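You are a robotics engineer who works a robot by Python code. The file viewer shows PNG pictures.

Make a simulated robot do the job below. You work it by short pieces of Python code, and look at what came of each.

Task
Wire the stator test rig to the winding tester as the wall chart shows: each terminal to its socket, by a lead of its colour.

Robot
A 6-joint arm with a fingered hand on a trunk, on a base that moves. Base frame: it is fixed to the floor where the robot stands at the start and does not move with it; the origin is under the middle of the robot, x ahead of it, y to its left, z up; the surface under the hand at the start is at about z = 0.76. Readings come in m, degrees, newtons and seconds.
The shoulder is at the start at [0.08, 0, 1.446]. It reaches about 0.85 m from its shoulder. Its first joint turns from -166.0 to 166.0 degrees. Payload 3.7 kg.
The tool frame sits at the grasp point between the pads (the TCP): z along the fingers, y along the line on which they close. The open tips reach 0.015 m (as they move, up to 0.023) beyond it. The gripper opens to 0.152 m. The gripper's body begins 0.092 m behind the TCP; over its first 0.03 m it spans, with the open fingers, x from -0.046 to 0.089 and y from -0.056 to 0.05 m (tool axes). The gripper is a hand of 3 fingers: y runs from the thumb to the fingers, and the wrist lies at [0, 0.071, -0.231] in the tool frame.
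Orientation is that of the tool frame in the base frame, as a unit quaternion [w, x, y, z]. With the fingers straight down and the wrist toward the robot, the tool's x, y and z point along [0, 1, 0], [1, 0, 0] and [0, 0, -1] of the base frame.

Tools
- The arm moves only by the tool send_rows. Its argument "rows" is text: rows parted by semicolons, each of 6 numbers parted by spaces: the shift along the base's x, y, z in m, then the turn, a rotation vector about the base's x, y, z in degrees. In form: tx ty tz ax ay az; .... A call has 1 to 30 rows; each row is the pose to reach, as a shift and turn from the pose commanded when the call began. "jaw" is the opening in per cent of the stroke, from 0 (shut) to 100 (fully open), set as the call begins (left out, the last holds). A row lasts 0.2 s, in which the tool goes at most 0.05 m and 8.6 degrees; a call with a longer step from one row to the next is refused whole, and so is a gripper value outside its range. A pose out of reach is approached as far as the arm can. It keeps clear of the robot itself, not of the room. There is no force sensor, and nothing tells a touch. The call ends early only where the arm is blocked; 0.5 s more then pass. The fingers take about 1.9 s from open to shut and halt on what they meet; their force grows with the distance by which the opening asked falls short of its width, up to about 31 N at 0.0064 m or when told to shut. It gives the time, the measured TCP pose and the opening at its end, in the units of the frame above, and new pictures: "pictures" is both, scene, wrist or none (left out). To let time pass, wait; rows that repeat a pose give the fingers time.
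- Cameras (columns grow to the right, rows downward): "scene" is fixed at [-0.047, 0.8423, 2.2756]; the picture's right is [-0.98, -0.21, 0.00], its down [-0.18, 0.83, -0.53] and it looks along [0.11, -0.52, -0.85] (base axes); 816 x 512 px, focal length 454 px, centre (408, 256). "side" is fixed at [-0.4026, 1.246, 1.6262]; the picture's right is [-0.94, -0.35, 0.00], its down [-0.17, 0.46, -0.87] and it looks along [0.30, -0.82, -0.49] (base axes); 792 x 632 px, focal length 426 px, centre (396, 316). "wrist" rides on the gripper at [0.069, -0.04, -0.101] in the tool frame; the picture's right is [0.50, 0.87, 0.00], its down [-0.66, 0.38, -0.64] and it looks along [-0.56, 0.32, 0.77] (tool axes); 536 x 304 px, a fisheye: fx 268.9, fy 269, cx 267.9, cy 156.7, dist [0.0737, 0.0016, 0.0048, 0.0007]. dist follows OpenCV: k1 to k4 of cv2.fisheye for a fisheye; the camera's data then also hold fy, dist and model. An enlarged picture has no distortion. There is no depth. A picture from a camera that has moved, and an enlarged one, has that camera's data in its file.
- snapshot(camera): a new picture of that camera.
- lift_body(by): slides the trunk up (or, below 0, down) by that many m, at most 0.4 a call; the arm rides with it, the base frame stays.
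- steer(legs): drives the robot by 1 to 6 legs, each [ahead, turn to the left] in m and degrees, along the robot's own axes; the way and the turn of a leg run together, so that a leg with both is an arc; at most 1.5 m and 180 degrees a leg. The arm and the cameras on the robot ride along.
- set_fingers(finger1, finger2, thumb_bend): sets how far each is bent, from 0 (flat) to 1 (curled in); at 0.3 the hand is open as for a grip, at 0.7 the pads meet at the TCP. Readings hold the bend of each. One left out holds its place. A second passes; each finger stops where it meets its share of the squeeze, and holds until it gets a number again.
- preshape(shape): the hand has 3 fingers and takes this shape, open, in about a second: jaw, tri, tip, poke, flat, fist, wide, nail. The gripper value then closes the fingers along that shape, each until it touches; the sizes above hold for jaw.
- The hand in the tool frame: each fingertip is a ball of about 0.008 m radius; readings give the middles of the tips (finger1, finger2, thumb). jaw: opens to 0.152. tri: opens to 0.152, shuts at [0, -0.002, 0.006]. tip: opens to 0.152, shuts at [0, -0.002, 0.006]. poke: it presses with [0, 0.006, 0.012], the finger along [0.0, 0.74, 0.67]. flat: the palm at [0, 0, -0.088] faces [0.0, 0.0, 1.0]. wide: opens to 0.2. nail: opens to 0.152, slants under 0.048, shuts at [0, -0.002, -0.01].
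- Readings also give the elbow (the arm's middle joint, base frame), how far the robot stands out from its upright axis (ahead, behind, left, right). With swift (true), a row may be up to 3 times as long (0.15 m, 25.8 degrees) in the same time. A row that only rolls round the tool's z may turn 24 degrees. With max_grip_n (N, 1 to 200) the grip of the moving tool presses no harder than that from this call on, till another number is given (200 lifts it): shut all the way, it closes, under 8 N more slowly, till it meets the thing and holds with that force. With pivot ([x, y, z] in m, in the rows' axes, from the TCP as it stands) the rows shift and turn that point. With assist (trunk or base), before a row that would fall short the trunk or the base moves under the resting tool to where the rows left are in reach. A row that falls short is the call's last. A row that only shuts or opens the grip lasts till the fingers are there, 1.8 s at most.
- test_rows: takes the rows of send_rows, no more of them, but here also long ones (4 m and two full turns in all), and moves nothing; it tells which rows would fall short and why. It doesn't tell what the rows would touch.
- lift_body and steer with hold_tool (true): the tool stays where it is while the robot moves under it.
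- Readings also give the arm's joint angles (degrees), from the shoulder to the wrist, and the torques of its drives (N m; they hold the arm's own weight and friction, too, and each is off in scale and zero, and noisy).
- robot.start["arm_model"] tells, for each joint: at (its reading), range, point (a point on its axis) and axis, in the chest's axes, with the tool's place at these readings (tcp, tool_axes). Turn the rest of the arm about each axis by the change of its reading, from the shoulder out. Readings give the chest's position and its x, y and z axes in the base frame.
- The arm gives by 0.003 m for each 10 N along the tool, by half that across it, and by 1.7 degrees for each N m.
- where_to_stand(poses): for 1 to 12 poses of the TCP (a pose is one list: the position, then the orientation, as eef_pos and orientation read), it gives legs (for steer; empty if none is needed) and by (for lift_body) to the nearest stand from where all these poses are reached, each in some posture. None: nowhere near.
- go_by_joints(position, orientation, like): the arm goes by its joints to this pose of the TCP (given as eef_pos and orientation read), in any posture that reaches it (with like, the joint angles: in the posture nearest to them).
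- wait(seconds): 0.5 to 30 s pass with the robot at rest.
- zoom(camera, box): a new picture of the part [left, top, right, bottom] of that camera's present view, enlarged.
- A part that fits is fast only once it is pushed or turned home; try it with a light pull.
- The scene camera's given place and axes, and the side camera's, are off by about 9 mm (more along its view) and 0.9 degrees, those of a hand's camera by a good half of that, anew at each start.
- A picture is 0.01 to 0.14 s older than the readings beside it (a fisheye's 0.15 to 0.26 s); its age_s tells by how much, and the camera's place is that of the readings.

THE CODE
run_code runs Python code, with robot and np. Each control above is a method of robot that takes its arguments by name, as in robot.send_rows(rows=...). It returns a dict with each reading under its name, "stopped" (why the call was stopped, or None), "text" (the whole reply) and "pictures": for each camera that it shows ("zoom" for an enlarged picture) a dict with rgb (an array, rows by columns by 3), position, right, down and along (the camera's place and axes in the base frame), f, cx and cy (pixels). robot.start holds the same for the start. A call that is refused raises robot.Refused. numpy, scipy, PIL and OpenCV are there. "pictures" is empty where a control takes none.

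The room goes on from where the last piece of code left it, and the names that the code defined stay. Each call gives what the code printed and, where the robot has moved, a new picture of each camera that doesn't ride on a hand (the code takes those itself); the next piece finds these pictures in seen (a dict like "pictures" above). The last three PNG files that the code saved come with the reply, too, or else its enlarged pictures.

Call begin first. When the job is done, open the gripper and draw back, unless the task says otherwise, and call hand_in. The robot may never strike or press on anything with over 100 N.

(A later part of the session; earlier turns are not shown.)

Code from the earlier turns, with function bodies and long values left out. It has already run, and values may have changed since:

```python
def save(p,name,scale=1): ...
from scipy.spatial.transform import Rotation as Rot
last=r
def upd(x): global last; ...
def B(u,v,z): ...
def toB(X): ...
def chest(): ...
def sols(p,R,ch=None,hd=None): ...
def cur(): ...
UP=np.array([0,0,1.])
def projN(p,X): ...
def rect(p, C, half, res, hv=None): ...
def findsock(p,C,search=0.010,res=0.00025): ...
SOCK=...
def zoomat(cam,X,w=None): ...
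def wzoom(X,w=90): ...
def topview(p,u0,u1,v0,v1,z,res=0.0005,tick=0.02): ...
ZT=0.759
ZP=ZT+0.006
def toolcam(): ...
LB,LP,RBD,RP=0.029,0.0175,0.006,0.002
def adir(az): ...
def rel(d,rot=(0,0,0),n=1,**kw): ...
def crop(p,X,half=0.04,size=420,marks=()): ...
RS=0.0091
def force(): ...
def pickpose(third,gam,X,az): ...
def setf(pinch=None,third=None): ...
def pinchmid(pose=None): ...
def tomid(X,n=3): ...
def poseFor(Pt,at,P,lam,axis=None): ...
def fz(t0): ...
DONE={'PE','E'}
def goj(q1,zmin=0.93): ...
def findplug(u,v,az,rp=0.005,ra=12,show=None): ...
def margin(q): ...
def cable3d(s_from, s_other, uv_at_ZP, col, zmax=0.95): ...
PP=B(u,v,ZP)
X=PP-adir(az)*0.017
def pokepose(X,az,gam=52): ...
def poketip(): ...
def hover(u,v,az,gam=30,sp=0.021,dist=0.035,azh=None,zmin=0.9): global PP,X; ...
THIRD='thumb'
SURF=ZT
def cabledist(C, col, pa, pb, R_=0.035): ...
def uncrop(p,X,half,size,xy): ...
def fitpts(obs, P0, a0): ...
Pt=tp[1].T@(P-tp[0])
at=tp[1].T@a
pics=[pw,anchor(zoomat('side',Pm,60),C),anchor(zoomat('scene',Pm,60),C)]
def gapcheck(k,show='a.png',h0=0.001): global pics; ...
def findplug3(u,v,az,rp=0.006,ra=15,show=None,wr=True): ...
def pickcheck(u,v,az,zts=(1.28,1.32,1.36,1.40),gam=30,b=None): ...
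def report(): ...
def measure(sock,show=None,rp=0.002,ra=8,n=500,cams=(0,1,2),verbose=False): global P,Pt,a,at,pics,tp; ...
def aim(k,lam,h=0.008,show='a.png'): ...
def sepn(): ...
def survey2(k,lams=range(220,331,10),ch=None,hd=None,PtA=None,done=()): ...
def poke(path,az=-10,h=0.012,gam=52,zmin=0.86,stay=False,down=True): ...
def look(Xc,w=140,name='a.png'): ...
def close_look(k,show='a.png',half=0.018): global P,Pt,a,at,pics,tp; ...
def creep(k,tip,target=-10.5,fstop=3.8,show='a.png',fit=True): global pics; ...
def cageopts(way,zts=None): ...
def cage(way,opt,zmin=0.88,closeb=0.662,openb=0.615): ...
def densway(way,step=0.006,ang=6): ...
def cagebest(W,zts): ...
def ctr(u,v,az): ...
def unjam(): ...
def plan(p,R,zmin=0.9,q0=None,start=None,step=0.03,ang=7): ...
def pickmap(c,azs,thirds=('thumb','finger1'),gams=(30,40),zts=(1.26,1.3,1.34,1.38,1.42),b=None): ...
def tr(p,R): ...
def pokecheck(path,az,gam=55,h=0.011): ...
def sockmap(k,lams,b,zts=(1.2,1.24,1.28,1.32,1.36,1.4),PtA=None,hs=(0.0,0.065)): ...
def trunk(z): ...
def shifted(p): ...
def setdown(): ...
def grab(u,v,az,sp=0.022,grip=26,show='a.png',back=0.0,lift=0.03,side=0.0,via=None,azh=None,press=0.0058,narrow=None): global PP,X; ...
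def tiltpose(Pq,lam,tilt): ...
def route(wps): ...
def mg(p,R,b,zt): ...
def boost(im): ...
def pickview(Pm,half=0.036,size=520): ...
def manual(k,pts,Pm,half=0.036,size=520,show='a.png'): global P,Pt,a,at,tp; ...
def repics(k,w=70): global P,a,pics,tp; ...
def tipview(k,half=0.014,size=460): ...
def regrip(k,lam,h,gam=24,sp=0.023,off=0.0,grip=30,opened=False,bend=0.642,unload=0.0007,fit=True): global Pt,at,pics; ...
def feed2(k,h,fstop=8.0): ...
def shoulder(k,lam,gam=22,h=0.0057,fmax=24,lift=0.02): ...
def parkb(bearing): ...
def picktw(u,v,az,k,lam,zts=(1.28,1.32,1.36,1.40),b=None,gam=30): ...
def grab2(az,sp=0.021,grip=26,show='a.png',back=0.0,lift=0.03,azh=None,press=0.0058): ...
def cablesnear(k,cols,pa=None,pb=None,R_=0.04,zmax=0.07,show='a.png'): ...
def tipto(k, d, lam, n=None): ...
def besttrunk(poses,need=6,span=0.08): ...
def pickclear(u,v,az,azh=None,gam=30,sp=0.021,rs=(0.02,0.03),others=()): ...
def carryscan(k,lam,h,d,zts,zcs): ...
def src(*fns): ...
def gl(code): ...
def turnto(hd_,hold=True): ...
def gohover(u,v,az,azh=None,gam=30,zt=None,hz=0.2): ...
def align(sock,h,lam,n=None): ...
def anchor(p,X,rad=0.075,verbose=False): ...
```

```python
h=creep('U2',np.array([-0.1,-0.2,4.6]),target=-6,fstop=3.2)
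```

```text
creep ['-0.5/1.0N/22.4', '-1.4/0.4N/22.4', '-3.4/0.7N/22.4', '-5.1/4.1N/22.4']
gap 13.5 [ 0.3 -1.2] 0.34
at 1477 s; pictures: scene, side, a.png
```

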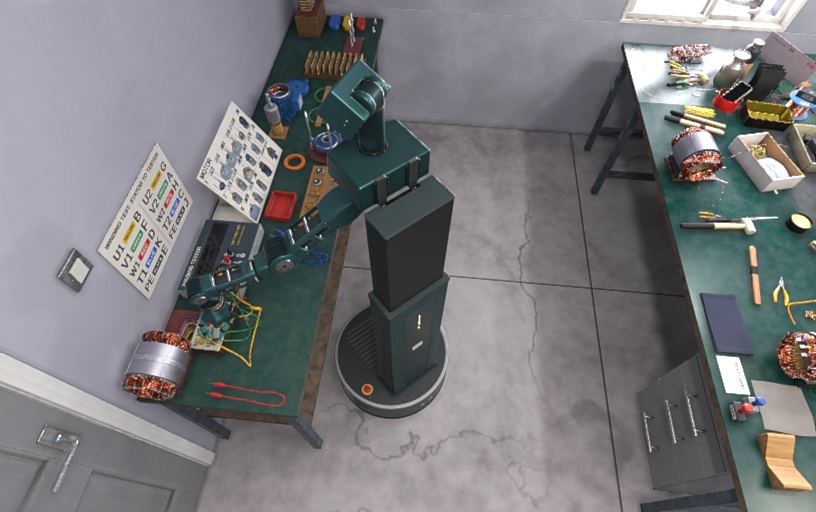

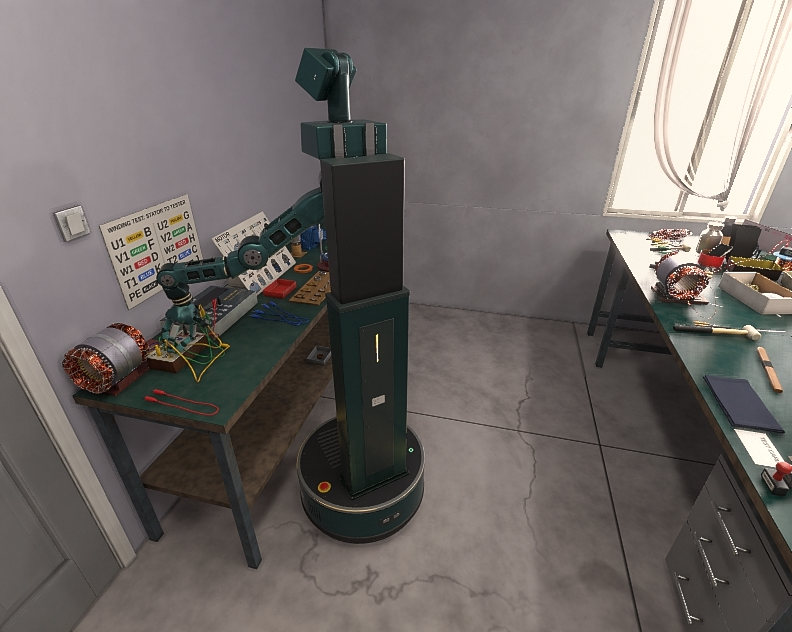

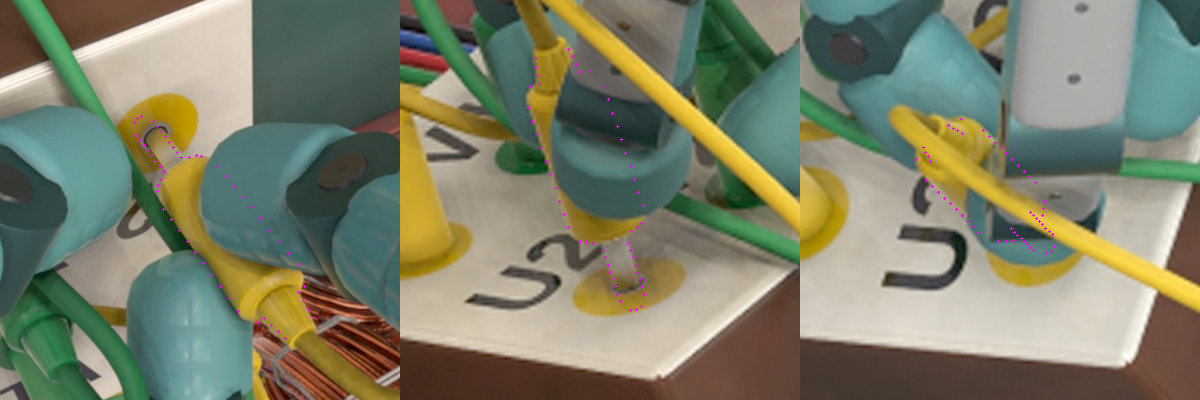

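```python
h=regrip('U2',231,h,gam=26,sp=0.022);print(h,sepn())
if sepn()>21:
    h=feed2('U2',h);print(h);g=gapcheck('U2',h0=h)
```

```text
gap 13.4 [ 0.4 -3.1] 0.36
trunk 1.309 [-73.8, 46.4, 0.0, 46.9, -1.7, -103.9, -27.2]
clear (6.9, 'V2') (5.5, 'V2') 9.5
goanch [ 0.5  0.2 -0.2] 1
[0.66, 0.66, 0.64] sep 23.4
0.013442910803332011 23.409613409879285
feed ['-2.0/1.7N/22.3', '-5.4/0.1N/22.6', '-6.0/2.5N/22.6', '-7.6/6.9N/22.3', '-9.7/10.4N/22.3']
0.0037762644733862726
U2 gap 5.2 [ 0.7 -1.3] 0.2
at 1490 s; pictures: scene, side, b.png, a.png
```

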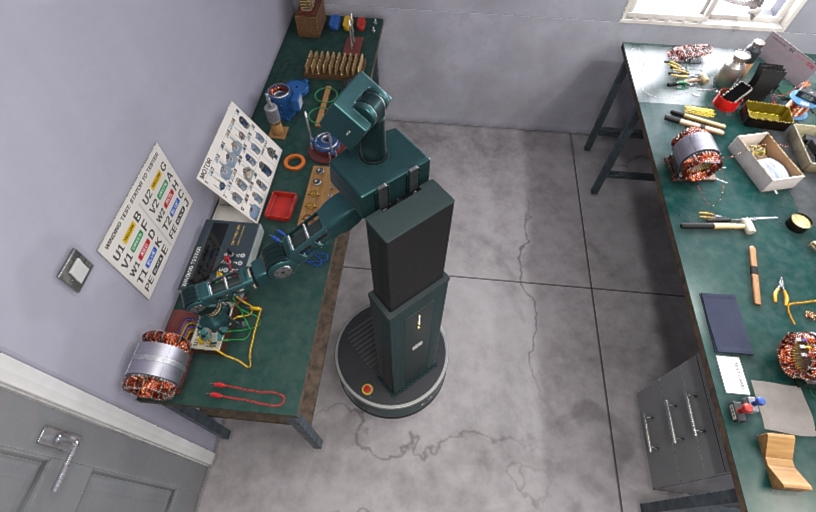

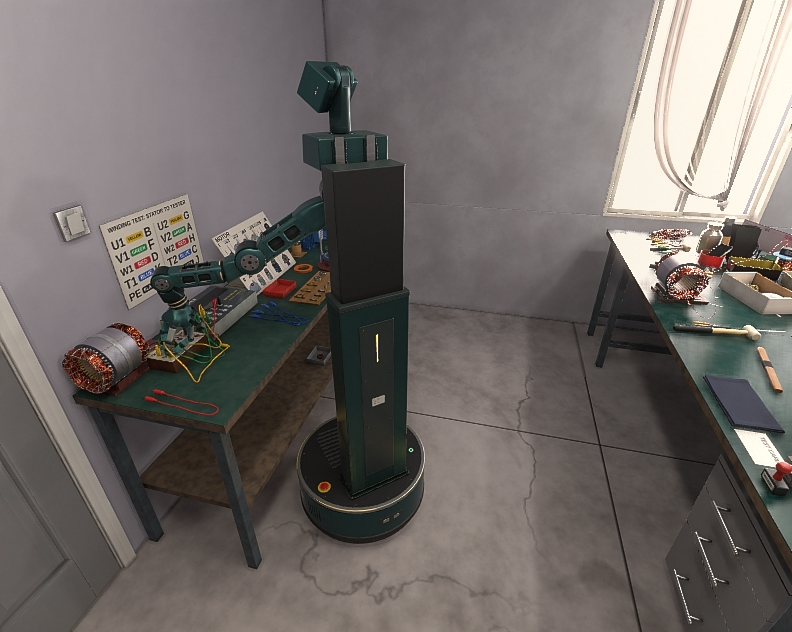

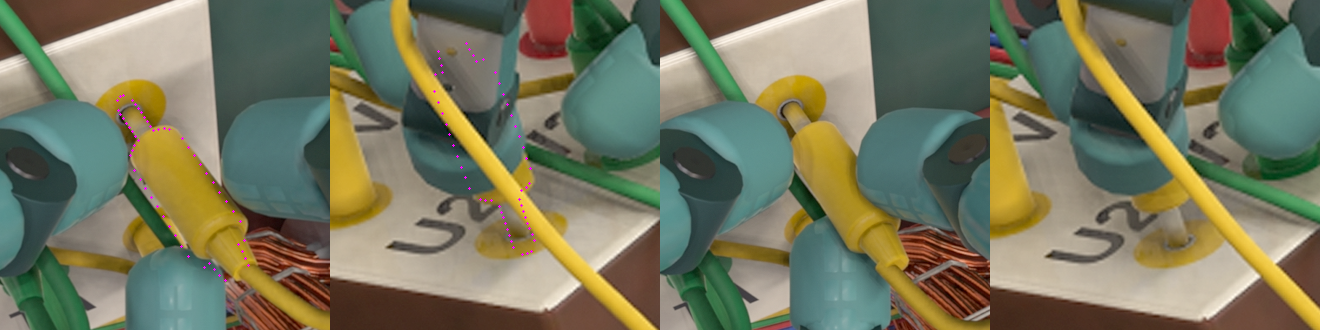

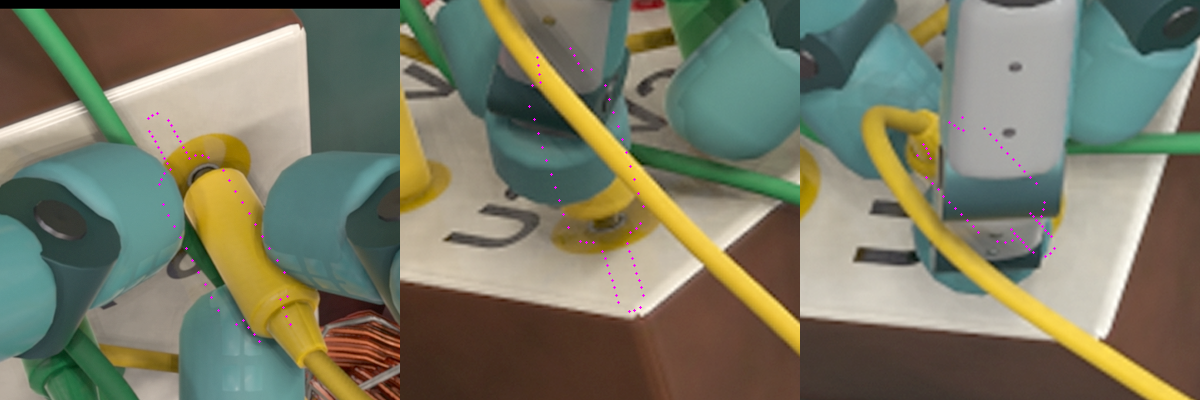

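```python
r=shoulder('U2',231)
```

```text
trunk 1.289 [-76.1, 50.2, 0.0, 42.9, -5.1, -106.3, -22.9]
clear (5.6, 'V2') (5.6, 'V2') 6.4
goanch [-0.5 -0.8 -1.7] 0
[0.7, 0.7, 0.64] sep 15.9
3:7N/-0.6/0.4/16.6 6:11N/-1.1/-0.5/16.6 9:16N/-2.0/0.1/15.0 12:16N/-4.2/-0.8/14.0 15:22N/-4.3/-0.2/14.6 18:27N/-5.0/0.3/14.6 21:32N/-5.3/0.5/16.2
drop 3.7, unloaded F 5.6 z -5.5 [[0.0087, 0.0053, 0.0051], [-0.0067, 0.0032, 0.0062], [-0.0008, -0.0196, 0.0055]]
U2 gap -1.7 [0.2 0.6] 0.28
at 1511 s; pictures: scene, side, b.png, a.png
```

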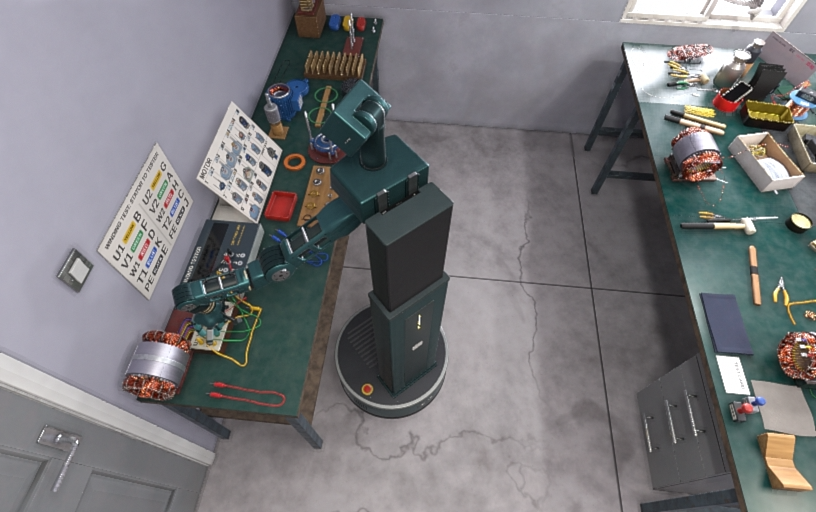

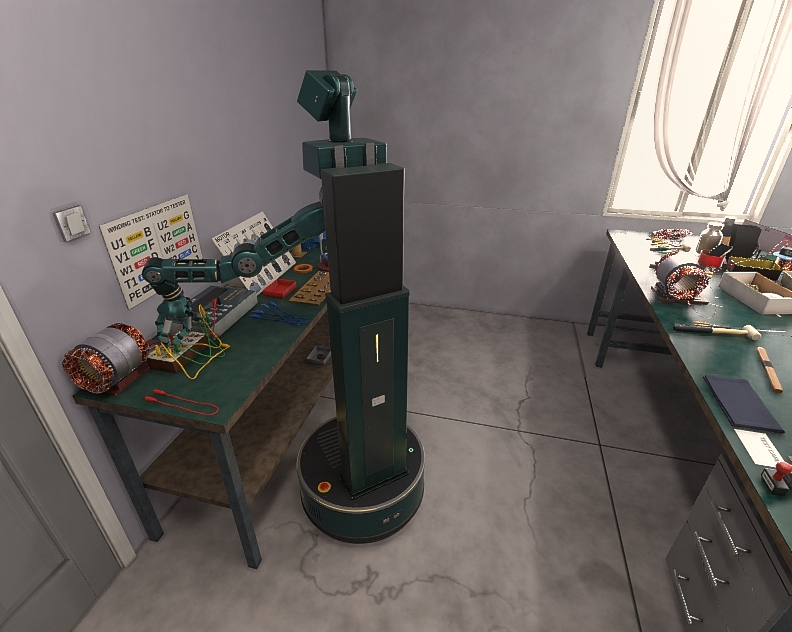

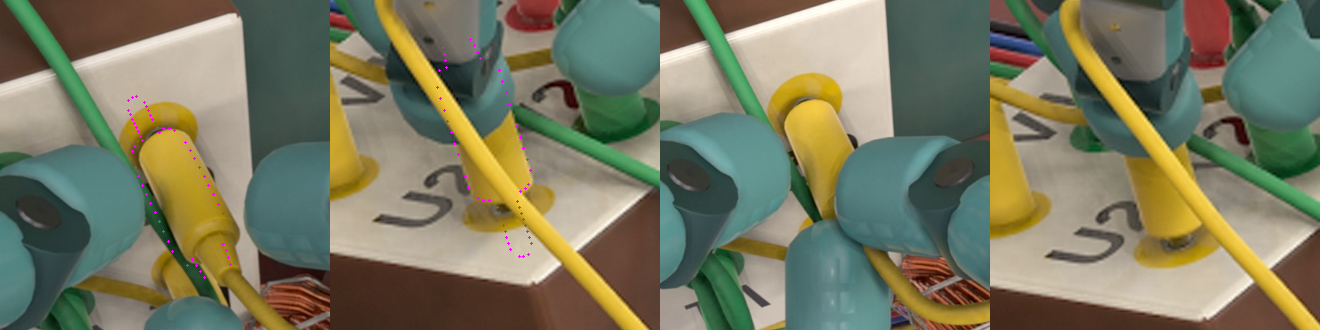

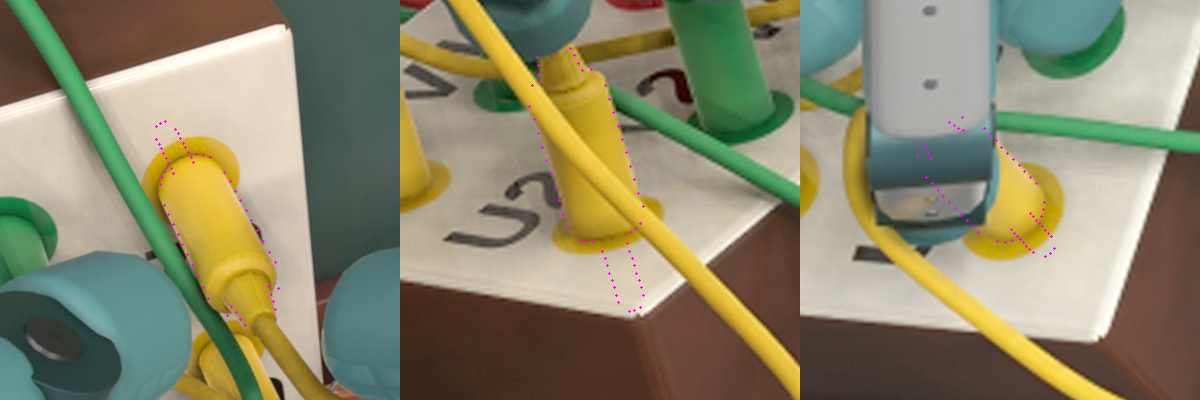

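```python
DONE.add('U2')
upd(robot.lift_body(by=0.09));parkb(-20)
s1,s2=look(B(0.68,0.16,0.78),120,'a.png')
save(topview(s2,0.55,0.80,-0.02,0.38,ZP),'b.png')
```

```text
at 1517 s; pictures: scene, side, a.png, b.png
```

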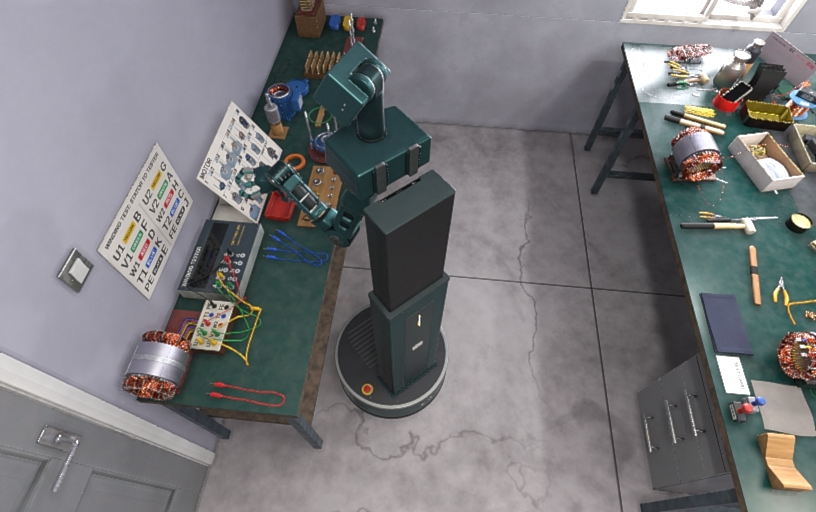

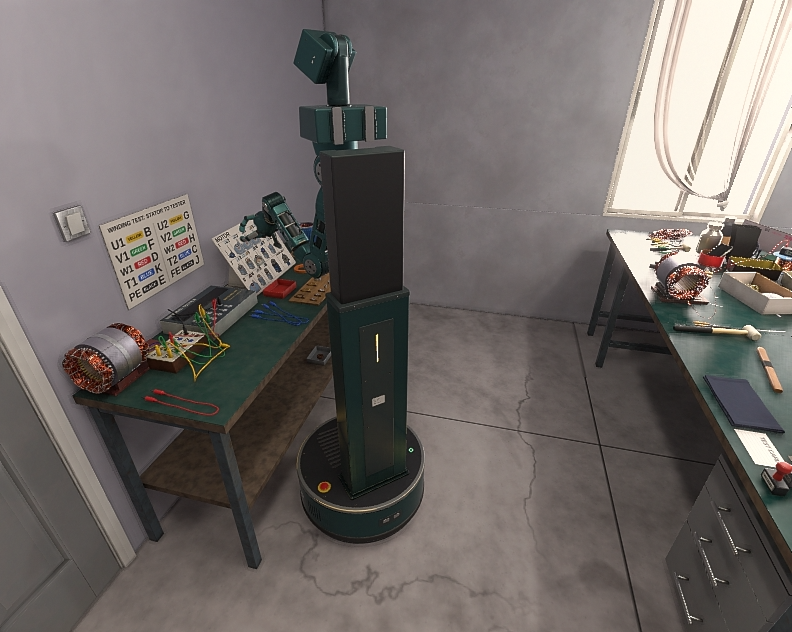

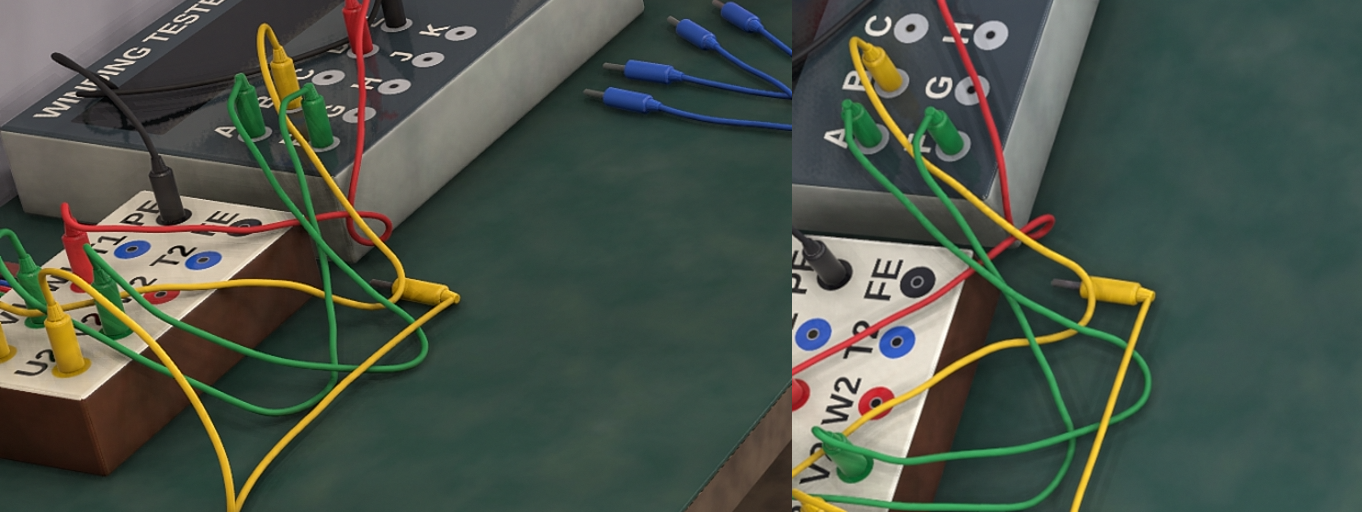

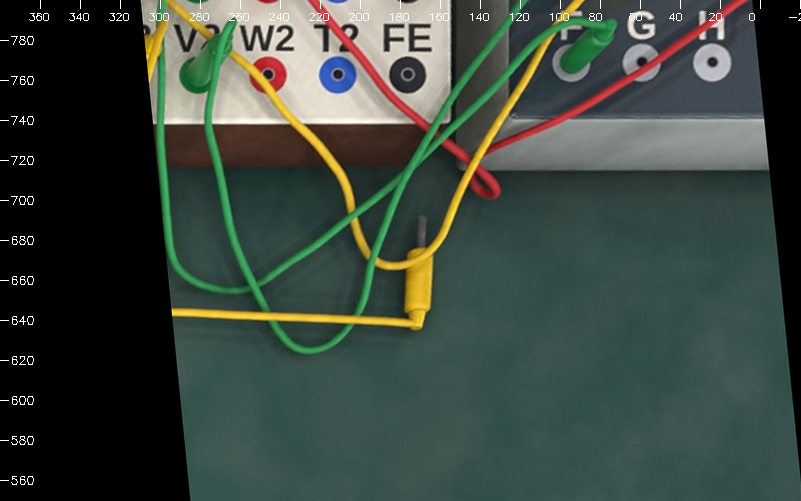

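```python
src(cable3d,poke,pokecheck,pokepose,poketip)
pl=findplug(0.675,0.169,-3,show='a.png')
Xc=B(0.66,0.18,0.775)
za,zb=zoomat('side',Xc,60),zoomat('scene',Xc,60)
save(np.hstack([topview(za,0.60,0.73,0.11,0.27,ZT+0.002,res=0.00025,tick=0.01),topview(zb,0.60,0.73,0.11,0.27,ZT+0.002,res=0.00025,tick=0.01)]),'b.png')
print(toB(np.array(za['position'])-Xc),toB(np.array(zb['position'])-Xc))
```

```text
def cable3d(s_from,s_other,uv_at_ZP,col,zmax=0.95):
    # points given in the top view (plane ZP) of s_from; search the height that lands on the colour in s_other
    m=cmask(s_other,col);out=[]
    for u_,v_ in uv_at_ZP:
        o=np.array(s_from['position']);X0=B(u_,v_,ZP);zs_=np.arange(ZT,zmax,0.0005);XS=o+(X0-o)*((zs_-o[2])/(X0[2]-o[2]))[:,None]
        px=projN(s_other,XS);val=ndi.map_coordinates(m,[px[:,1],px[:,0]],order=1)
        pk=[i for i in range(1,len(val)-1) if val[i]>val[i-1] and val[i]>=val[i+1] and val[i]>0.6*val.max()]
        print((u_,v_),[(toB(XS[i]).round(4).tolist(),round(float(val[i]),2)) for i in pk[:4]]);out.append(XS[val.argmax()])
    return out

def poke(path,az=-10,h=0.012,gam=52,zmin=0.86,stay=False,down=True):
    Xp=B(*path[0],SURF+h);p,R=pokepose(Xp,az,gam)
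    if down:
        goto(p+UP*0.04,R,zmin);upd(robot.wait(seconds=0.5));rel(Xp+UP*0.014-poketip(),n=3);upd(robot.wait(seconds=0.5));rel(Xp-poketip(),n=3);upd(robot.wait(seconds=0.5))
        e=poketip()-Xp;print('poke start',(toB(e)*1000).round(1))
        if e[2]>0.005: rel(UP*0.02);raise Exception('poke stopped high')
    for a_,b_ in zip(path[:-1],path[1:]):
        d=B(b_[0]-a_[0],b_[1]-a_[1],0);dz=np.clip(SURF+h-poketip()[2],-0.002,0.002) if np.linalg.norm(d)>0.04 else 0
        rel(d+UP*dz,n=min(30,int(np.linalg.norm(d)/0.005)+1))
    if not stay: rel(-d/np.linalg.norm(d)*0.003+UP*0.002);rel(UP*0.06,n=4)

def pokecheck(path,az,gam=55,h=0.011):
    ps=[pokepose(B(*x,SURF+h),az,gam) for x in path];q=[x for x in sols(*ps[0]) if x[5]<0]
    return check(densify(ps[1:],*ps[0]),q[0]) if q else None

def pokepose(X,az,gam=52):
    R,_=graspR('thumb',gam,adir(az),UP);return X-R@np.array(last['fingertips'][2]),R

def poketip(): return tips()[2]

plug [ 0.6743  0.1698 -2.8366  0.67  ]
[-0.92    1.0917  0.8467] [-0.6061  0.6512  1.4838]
at 1517 s; pictures: a.png, b.png
```

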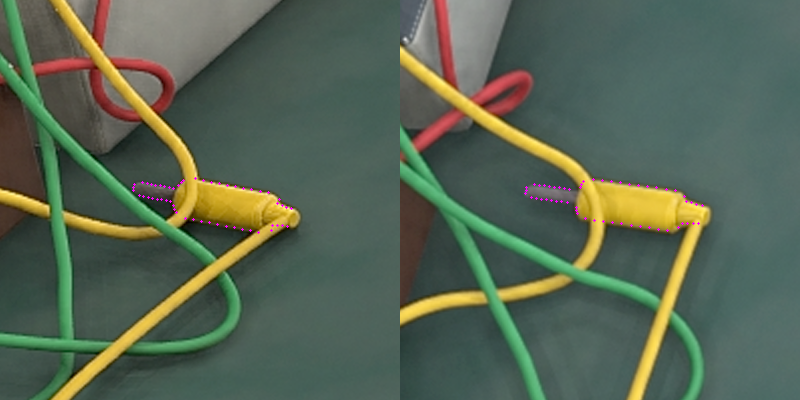

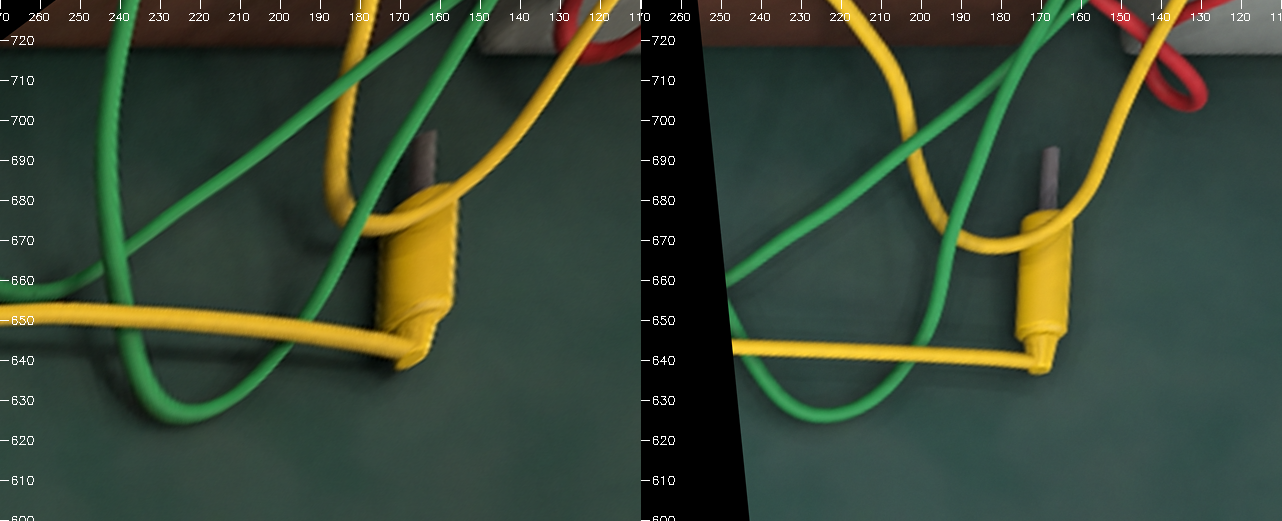

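```python
u,v,az=pl[:3]
picktw(u,v,az,'G',250,zts=(1.24,1.28,1.32,1.36,1.40))
survey2('G',range(230,291,10))
cablesnear('G',['red','yellow','green'],show='b.png')
def tohover(u,v,az,azh,zt,gam=30,up=0.06):
    Xg=B(u,v,SURF+0.0105)-adir(az)*0.021;p,R=pickpose(THIRD,gam,Xg,azh);ch,hd=chest()
    dz=max(ch[2]-zt,0.0);ex=max(0,0.19-up-dz)
    q1=[q for q in sols(p+UP*(up+dz+ex),R) if q[5]<0];print('via',q1[0].round(),round(margin(q1[0])))
    goj(q1[0])
    if dz>0.005: upd(robot.lift_body(by=-float(dz)));upd(robot.wait(seconds=0.5))
    else: trunk(zt)
    hover(u,v,az,gam,azh=azh,zmin=0.8)
print(last['bend'])
```

```text
(np.float64(0.674), np.float64(0.17), -3) G 250 1.24:m37 j5 -110 - | 1.28:m37 j5 -118 - | 1.32:m39 j5 -124 - | 1.36:m29 j5 -130 s7 tw51 | 1.40:- s15
G 230 obl (4.3, 'tester') (5.6, 'tester') 13 3 | up (-3.4, 'F') (0.4, 'F') - -
G 240 obl (4.3, 'tester') (5.6, 'tester') 17 6 | up (0.7, 'B') (3.4, 'F') - -
G 250 obl (4.3, 'tester') (5.6, 'tester') 21 10 | up (1.7, 'B') (5.5, 'B') - 9
G 260 obl (4.3, 'tester') (5.6, 'tester') 25 14 | up (4.6, 'B') (8.2, 'B') - 10
G 270 obl (4.3, 'tester') (5.6, 'tester') 22 18 | up (8.5, 'B') (11.9, 'B') - 13
G 280 obl (4.3, 'tester') (5.6, 'tester') 13 22 | up (10.6, 'F') (10.3, 'F') 9 17
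G 290 obl (4.2, 'D') (4.6, 'D') - 25 | up (5.9, 'F') (6.8, 'F') 20 21
G red nearest [-3. -2. 12.] n 12583
G yellow nearest [23. 17. 37.] n 8434
G green nearest [ 9. 19.  6.] n 1621
[0.64, 0.64, 0.64]
at 1517 s; pictures: b.png
```

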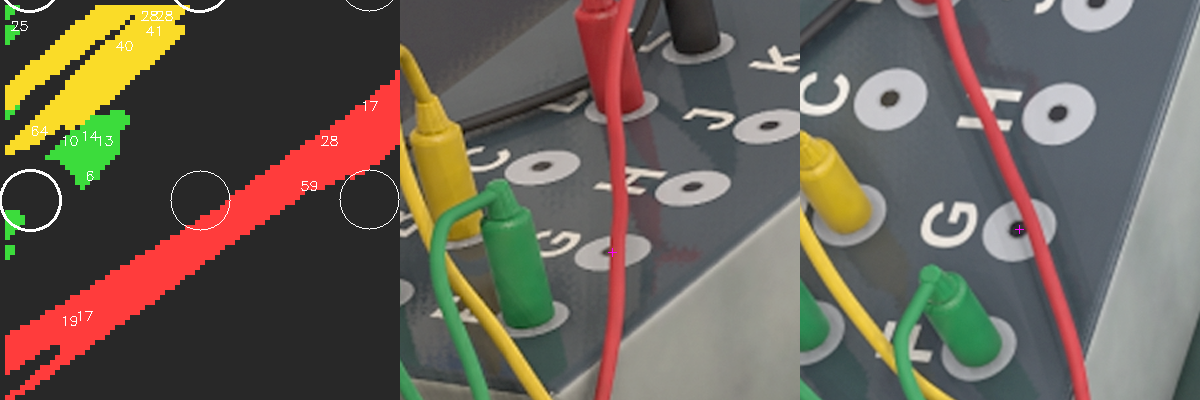

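```python
setf(0.56,0.56);setf(0.646,0.6)
tohover(u,v,az,-3,1.32)
off=grab(u,v,az,sp=0.0215,azh=-3,narrow=0.649,back=0.028,lift=0.022);print(off)
```

```text
via [-87. -10.   0. 105. -99. -43. -87.] 37
hover q [-88.0, -6.1, 0.0, 78.3, -119.0, -51.4, -57.4]
wrist fit [ 0.6735  0.1703 -2.4813  0.5839]
wrist fit [ 0.6734  0.1699 -2.201   0.5815]
at [-1.  -0.1  2.6]
down [-0.2 -0.1  0.7] [0.64, 0.66] sep 30.4 F 13.0
closed [ 2.4 -1.   0.1] [0.66, 0.68] sep 21.8 F 7.8
again [ 2.8 -2.5 -0. ] [0.66, 0.7] sep 20.8 F 3.9
up [-26.   -1.8   8.8] [0.67, 0.71] sep 17.4 F -5.6
[[0.011, 0.0071, 0.0059], [-0.0058, 0.003, 0.004], [0.0001, -0.0274, 0.0063]]
missed
None
at 1542 s; pictures: scene, side, a.png
```

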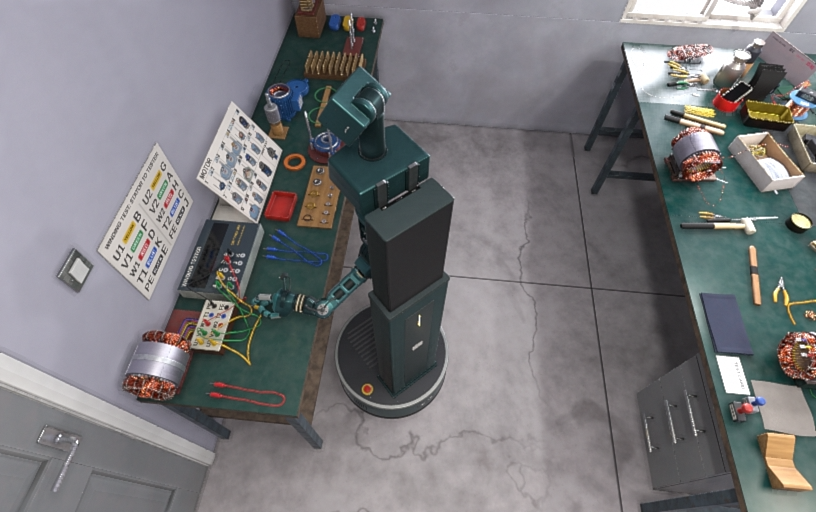

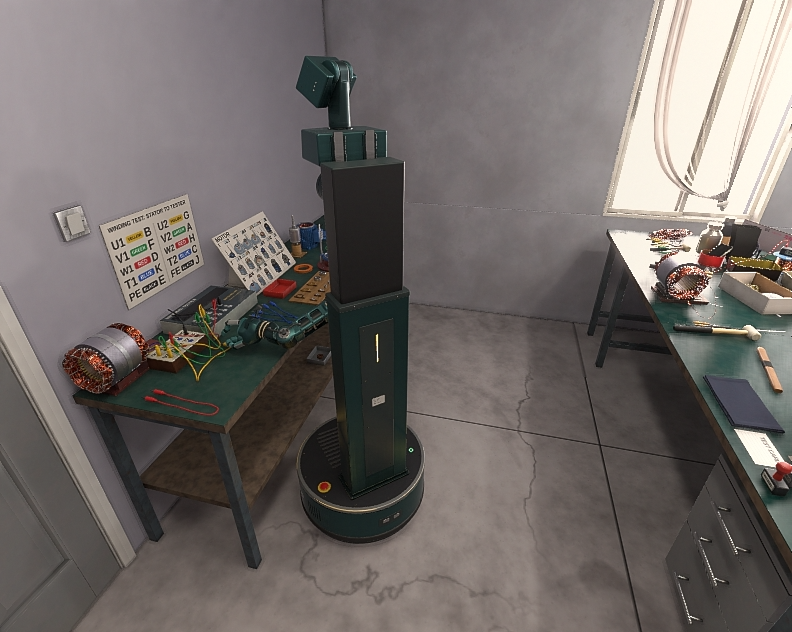

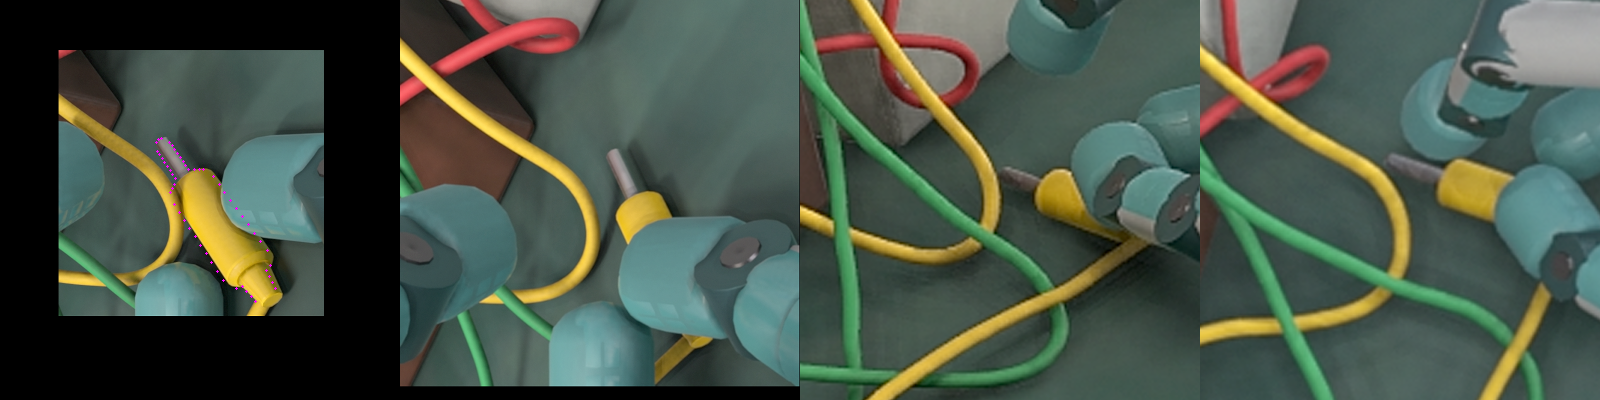

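```python
setf(0.56,0.56);setf(0.646,0.6)
rel(B(-0.02,-0.03,0.06),n=4);upd(robot.wait(seconds=0.5))
pl=findplug3(0.658,0.166,-12,show='a.png');print(pl)
Xc=B(0.65,0.18,0.775)
za,zb=zoomat('side',Xc,60),zoomat('scene',Xc,60)
save(np.hstack([topview(za,0.59,0.72,0.11,0.27,ZT+0.002,res=0.00025,tick=0.01),topview(zb,0.59,0.72,0.11,0.27,ZT+0.002,res=0.00025,tick=0.01)]),'b.png')
```

```text
plug [  0.6627   0.1632 -13.9746   0.4949]
(np.float64(0.6627187533668617), np.float64(0.16324923670071415), np.float64(-13.974584516965256))
at 1546 s; pictures: scene, side, a.png, b.png
```

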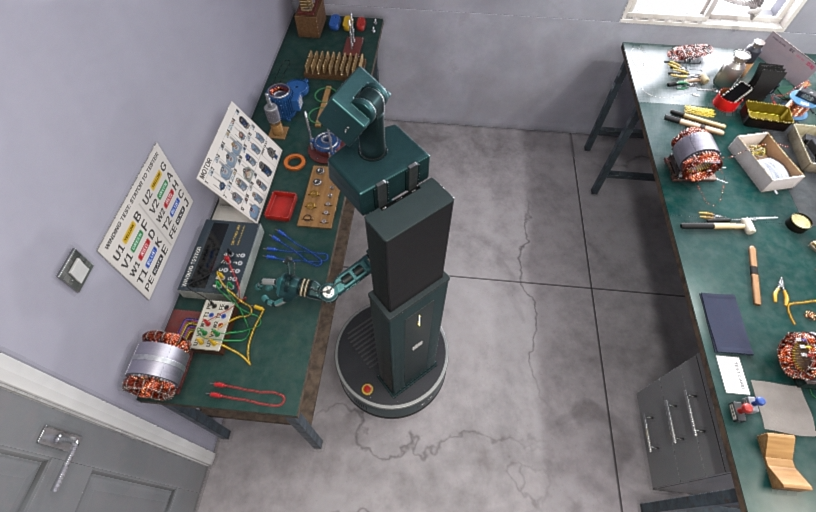

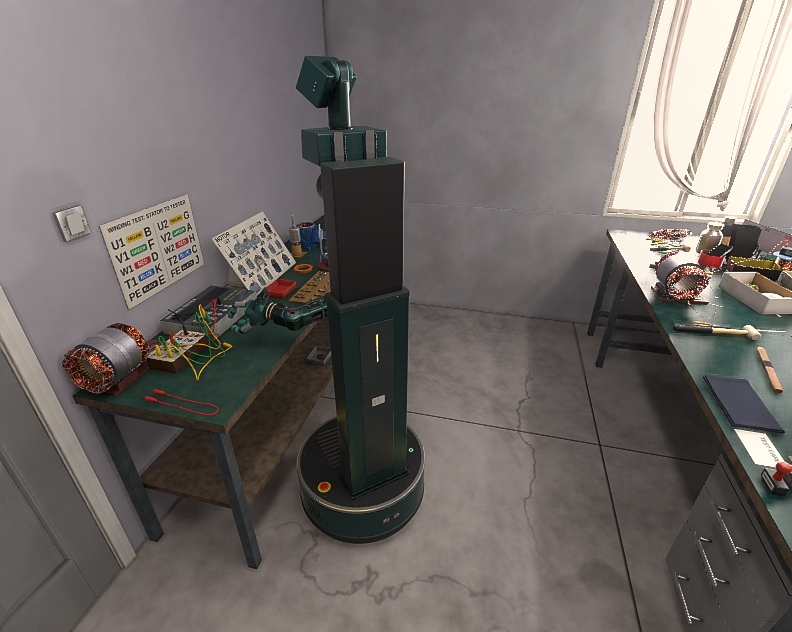

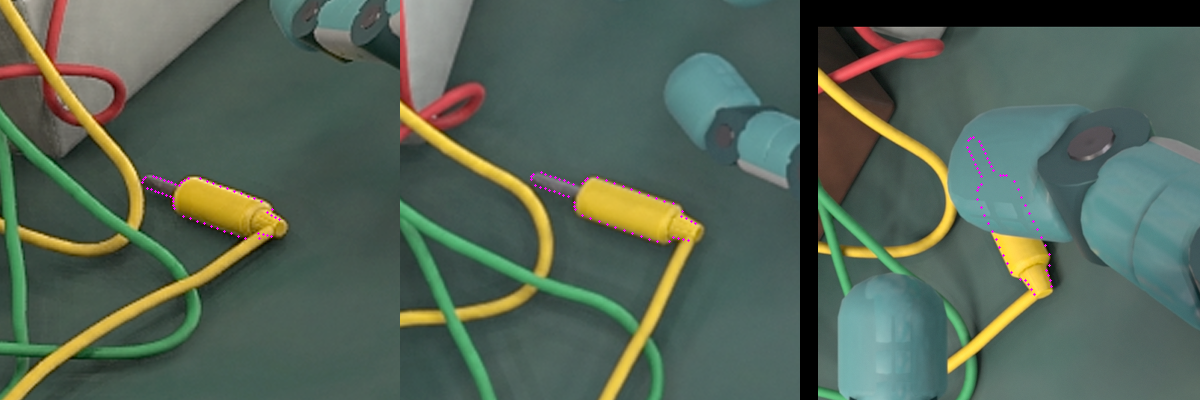

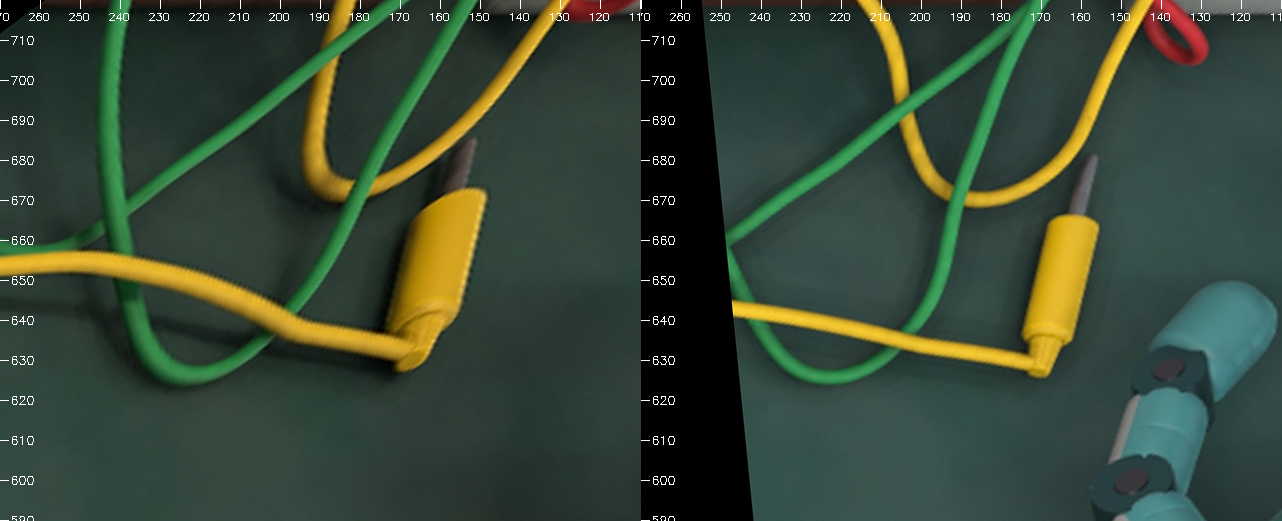

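```python
def slide(u,v,az,d,sp=0.017,azh=None,gam=36,press=0.004,rot=0):
    global X,PP
    azh=az if azh is None else azh
    hover(u,v,az,gam,sp=sp,azh=azh,zmin=0.8)
    tomid(X+UP*0.005,2);upd(robot.wait(seconds=0.5));tomid(X,2);upd(robot.wait(seconds=0.5))
    e=X-np.mean([pinchmid(),pinchmid(cur())],0);t0=force()[1];print('at',(toB(-e)*1000).round(1))
    rel(e*np.array([0.7,0.7,1])+[0,0,-press],n=2,max_grip_n=14);upd(robot.wait(seconds=0.5))
    setf(0.70);upd(robot.wait(seconds=0.5));print('closed',sepn(),last['bend'],fz(t0))
    rel(B(d[0],d[1],0.002),(0,0,rot),n=int(np.hypot(*d)/0.005)+1);upd(robot.wait(seconds=0.5));print('slid',sepn(),last['bend'])
    setf(0.64);rel(UP*0.03,n=3);upd(robot.wait(seconds=0.5))
u,v,az=pl
slide(u,v,az,(-0.045,-0.015),azh=-8)
setf(0.56,0.56);setf(0.644,0.6)
rel(B(-0.01,-0.03,0.03),n=3);upd(robot.wait(seconds=0.5))
Xc=B(0.62,0.17,0.775)
za,zb=zoomat('side',Xc,60),zoomat('scene',Xc,60)
save(np.hstack([topview(za,0.56,0.69,0.10,0.26,ZP,res=0.00025,tick=0.01),topview(zb,0.56,0.69,0.10,0.26,ZP,res=0.00025,tick=0.01)]),'b.png')
```

```text
hover q [-89.9, -5.1, 0.0, 82.7, -104.7, -53.3, -71.1]
at [ 0.5 -1.   0.5]
closed 22.44036541591959 [0.66, 0.69, 0.6] 3.126755534436896
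slid 22.564574004399017 [0.64, 0.7, 0.6]
at 1564 s; pictures: scene, side, b.png
```

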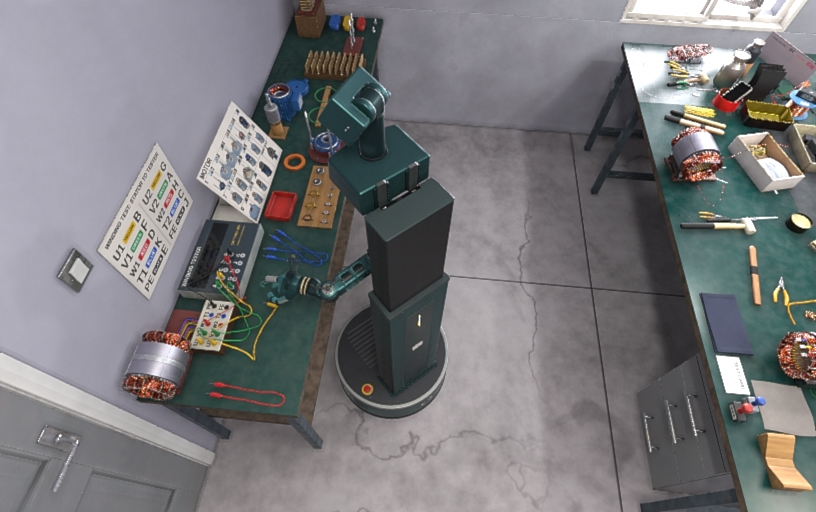

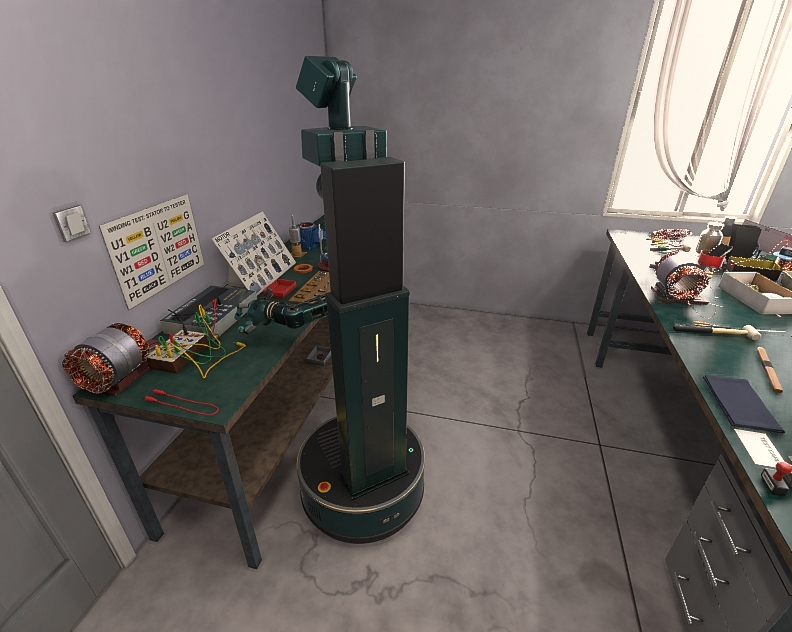

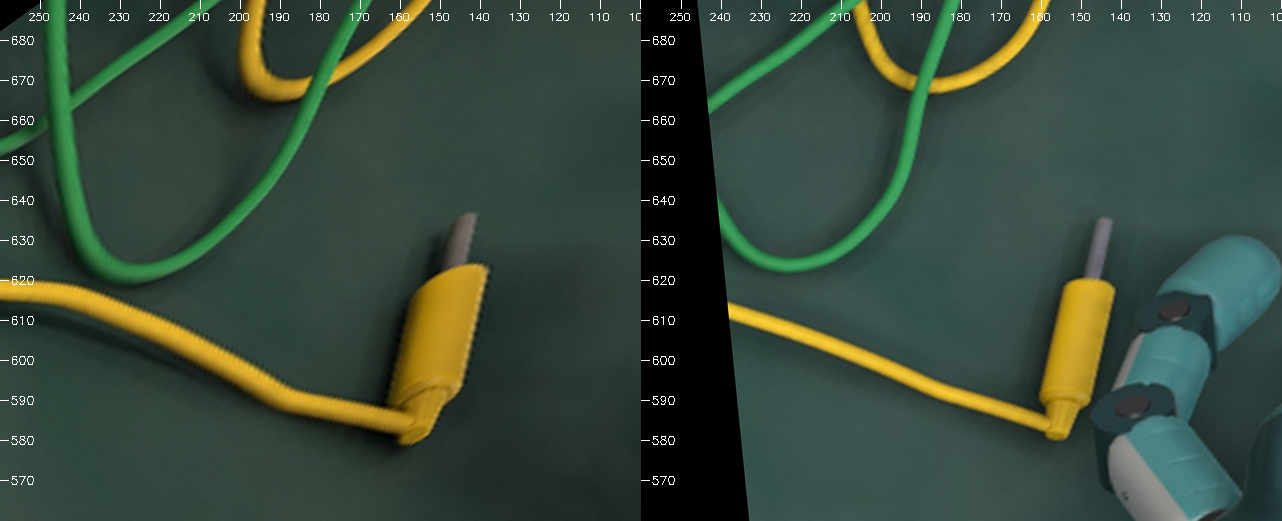

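```python
pl=findplug3(0.618,0.148,-12,wr=False);u,v,az=pl
pickcheck(u,v,az,zts=(1.28,1.32),gam=31)
hover(u,v,az,31,azh=az+2,zmin=0.8)
off=grab(u,v,az,sp=0.0205,azh=az+2,narrow=0.648,press=0.0062);print(off)
```

```text
plug [  0.6188   0.1474 -12.8595   0.7215]
1.28 [[([-100, -10, 0, 85, -106, -69, -71], 44, 0.029)], [([-100, -12, 0, 101, -100, -66, -85], 41, 0.089)]]
1.32 [[([-100, -6, 0, 72, -109, -72, -61], 43, 0.029)], [([-100, -11, 0, 91, -104, -68, -75], 42, 0.089)]]
hover q [-99.2, -10.8, 0.0, 83.7, -107.9, -67.4, -67.0]
wrist fit [  0.6193   0.1478 -12.303    0.6762]
wrist fit [  0.618    0.1477 -12.3412   0.7064]
at [0.6 0.3 0.8]
down [0.5 0.8 0.2] [0.65, 0.65] sep 31.2 F 15.0
closed [ 4.5  4.3 -1.5] [0.66, 0.66] sep 22.2 F 13.9
again [ 6.5  2.9 -0.7] [0.65, 0.66] sep 22.9 F 14.1
up [ 4.  -2.8  5.1] [0.62, 0.7] sep 23.6 F -4.5
[[0.0144, 0.009, 0.0143], [-0.0073, 0.0038, 0.0065], [-0.0003, -0.0283, 0.007]]
inhand sc 0.39 gamma 30.7 yaw -6.1 sp 19.3 off 5.3 side -0.7
5.32535061052139
at 1581 s; pictures: scene, side, a.png
```

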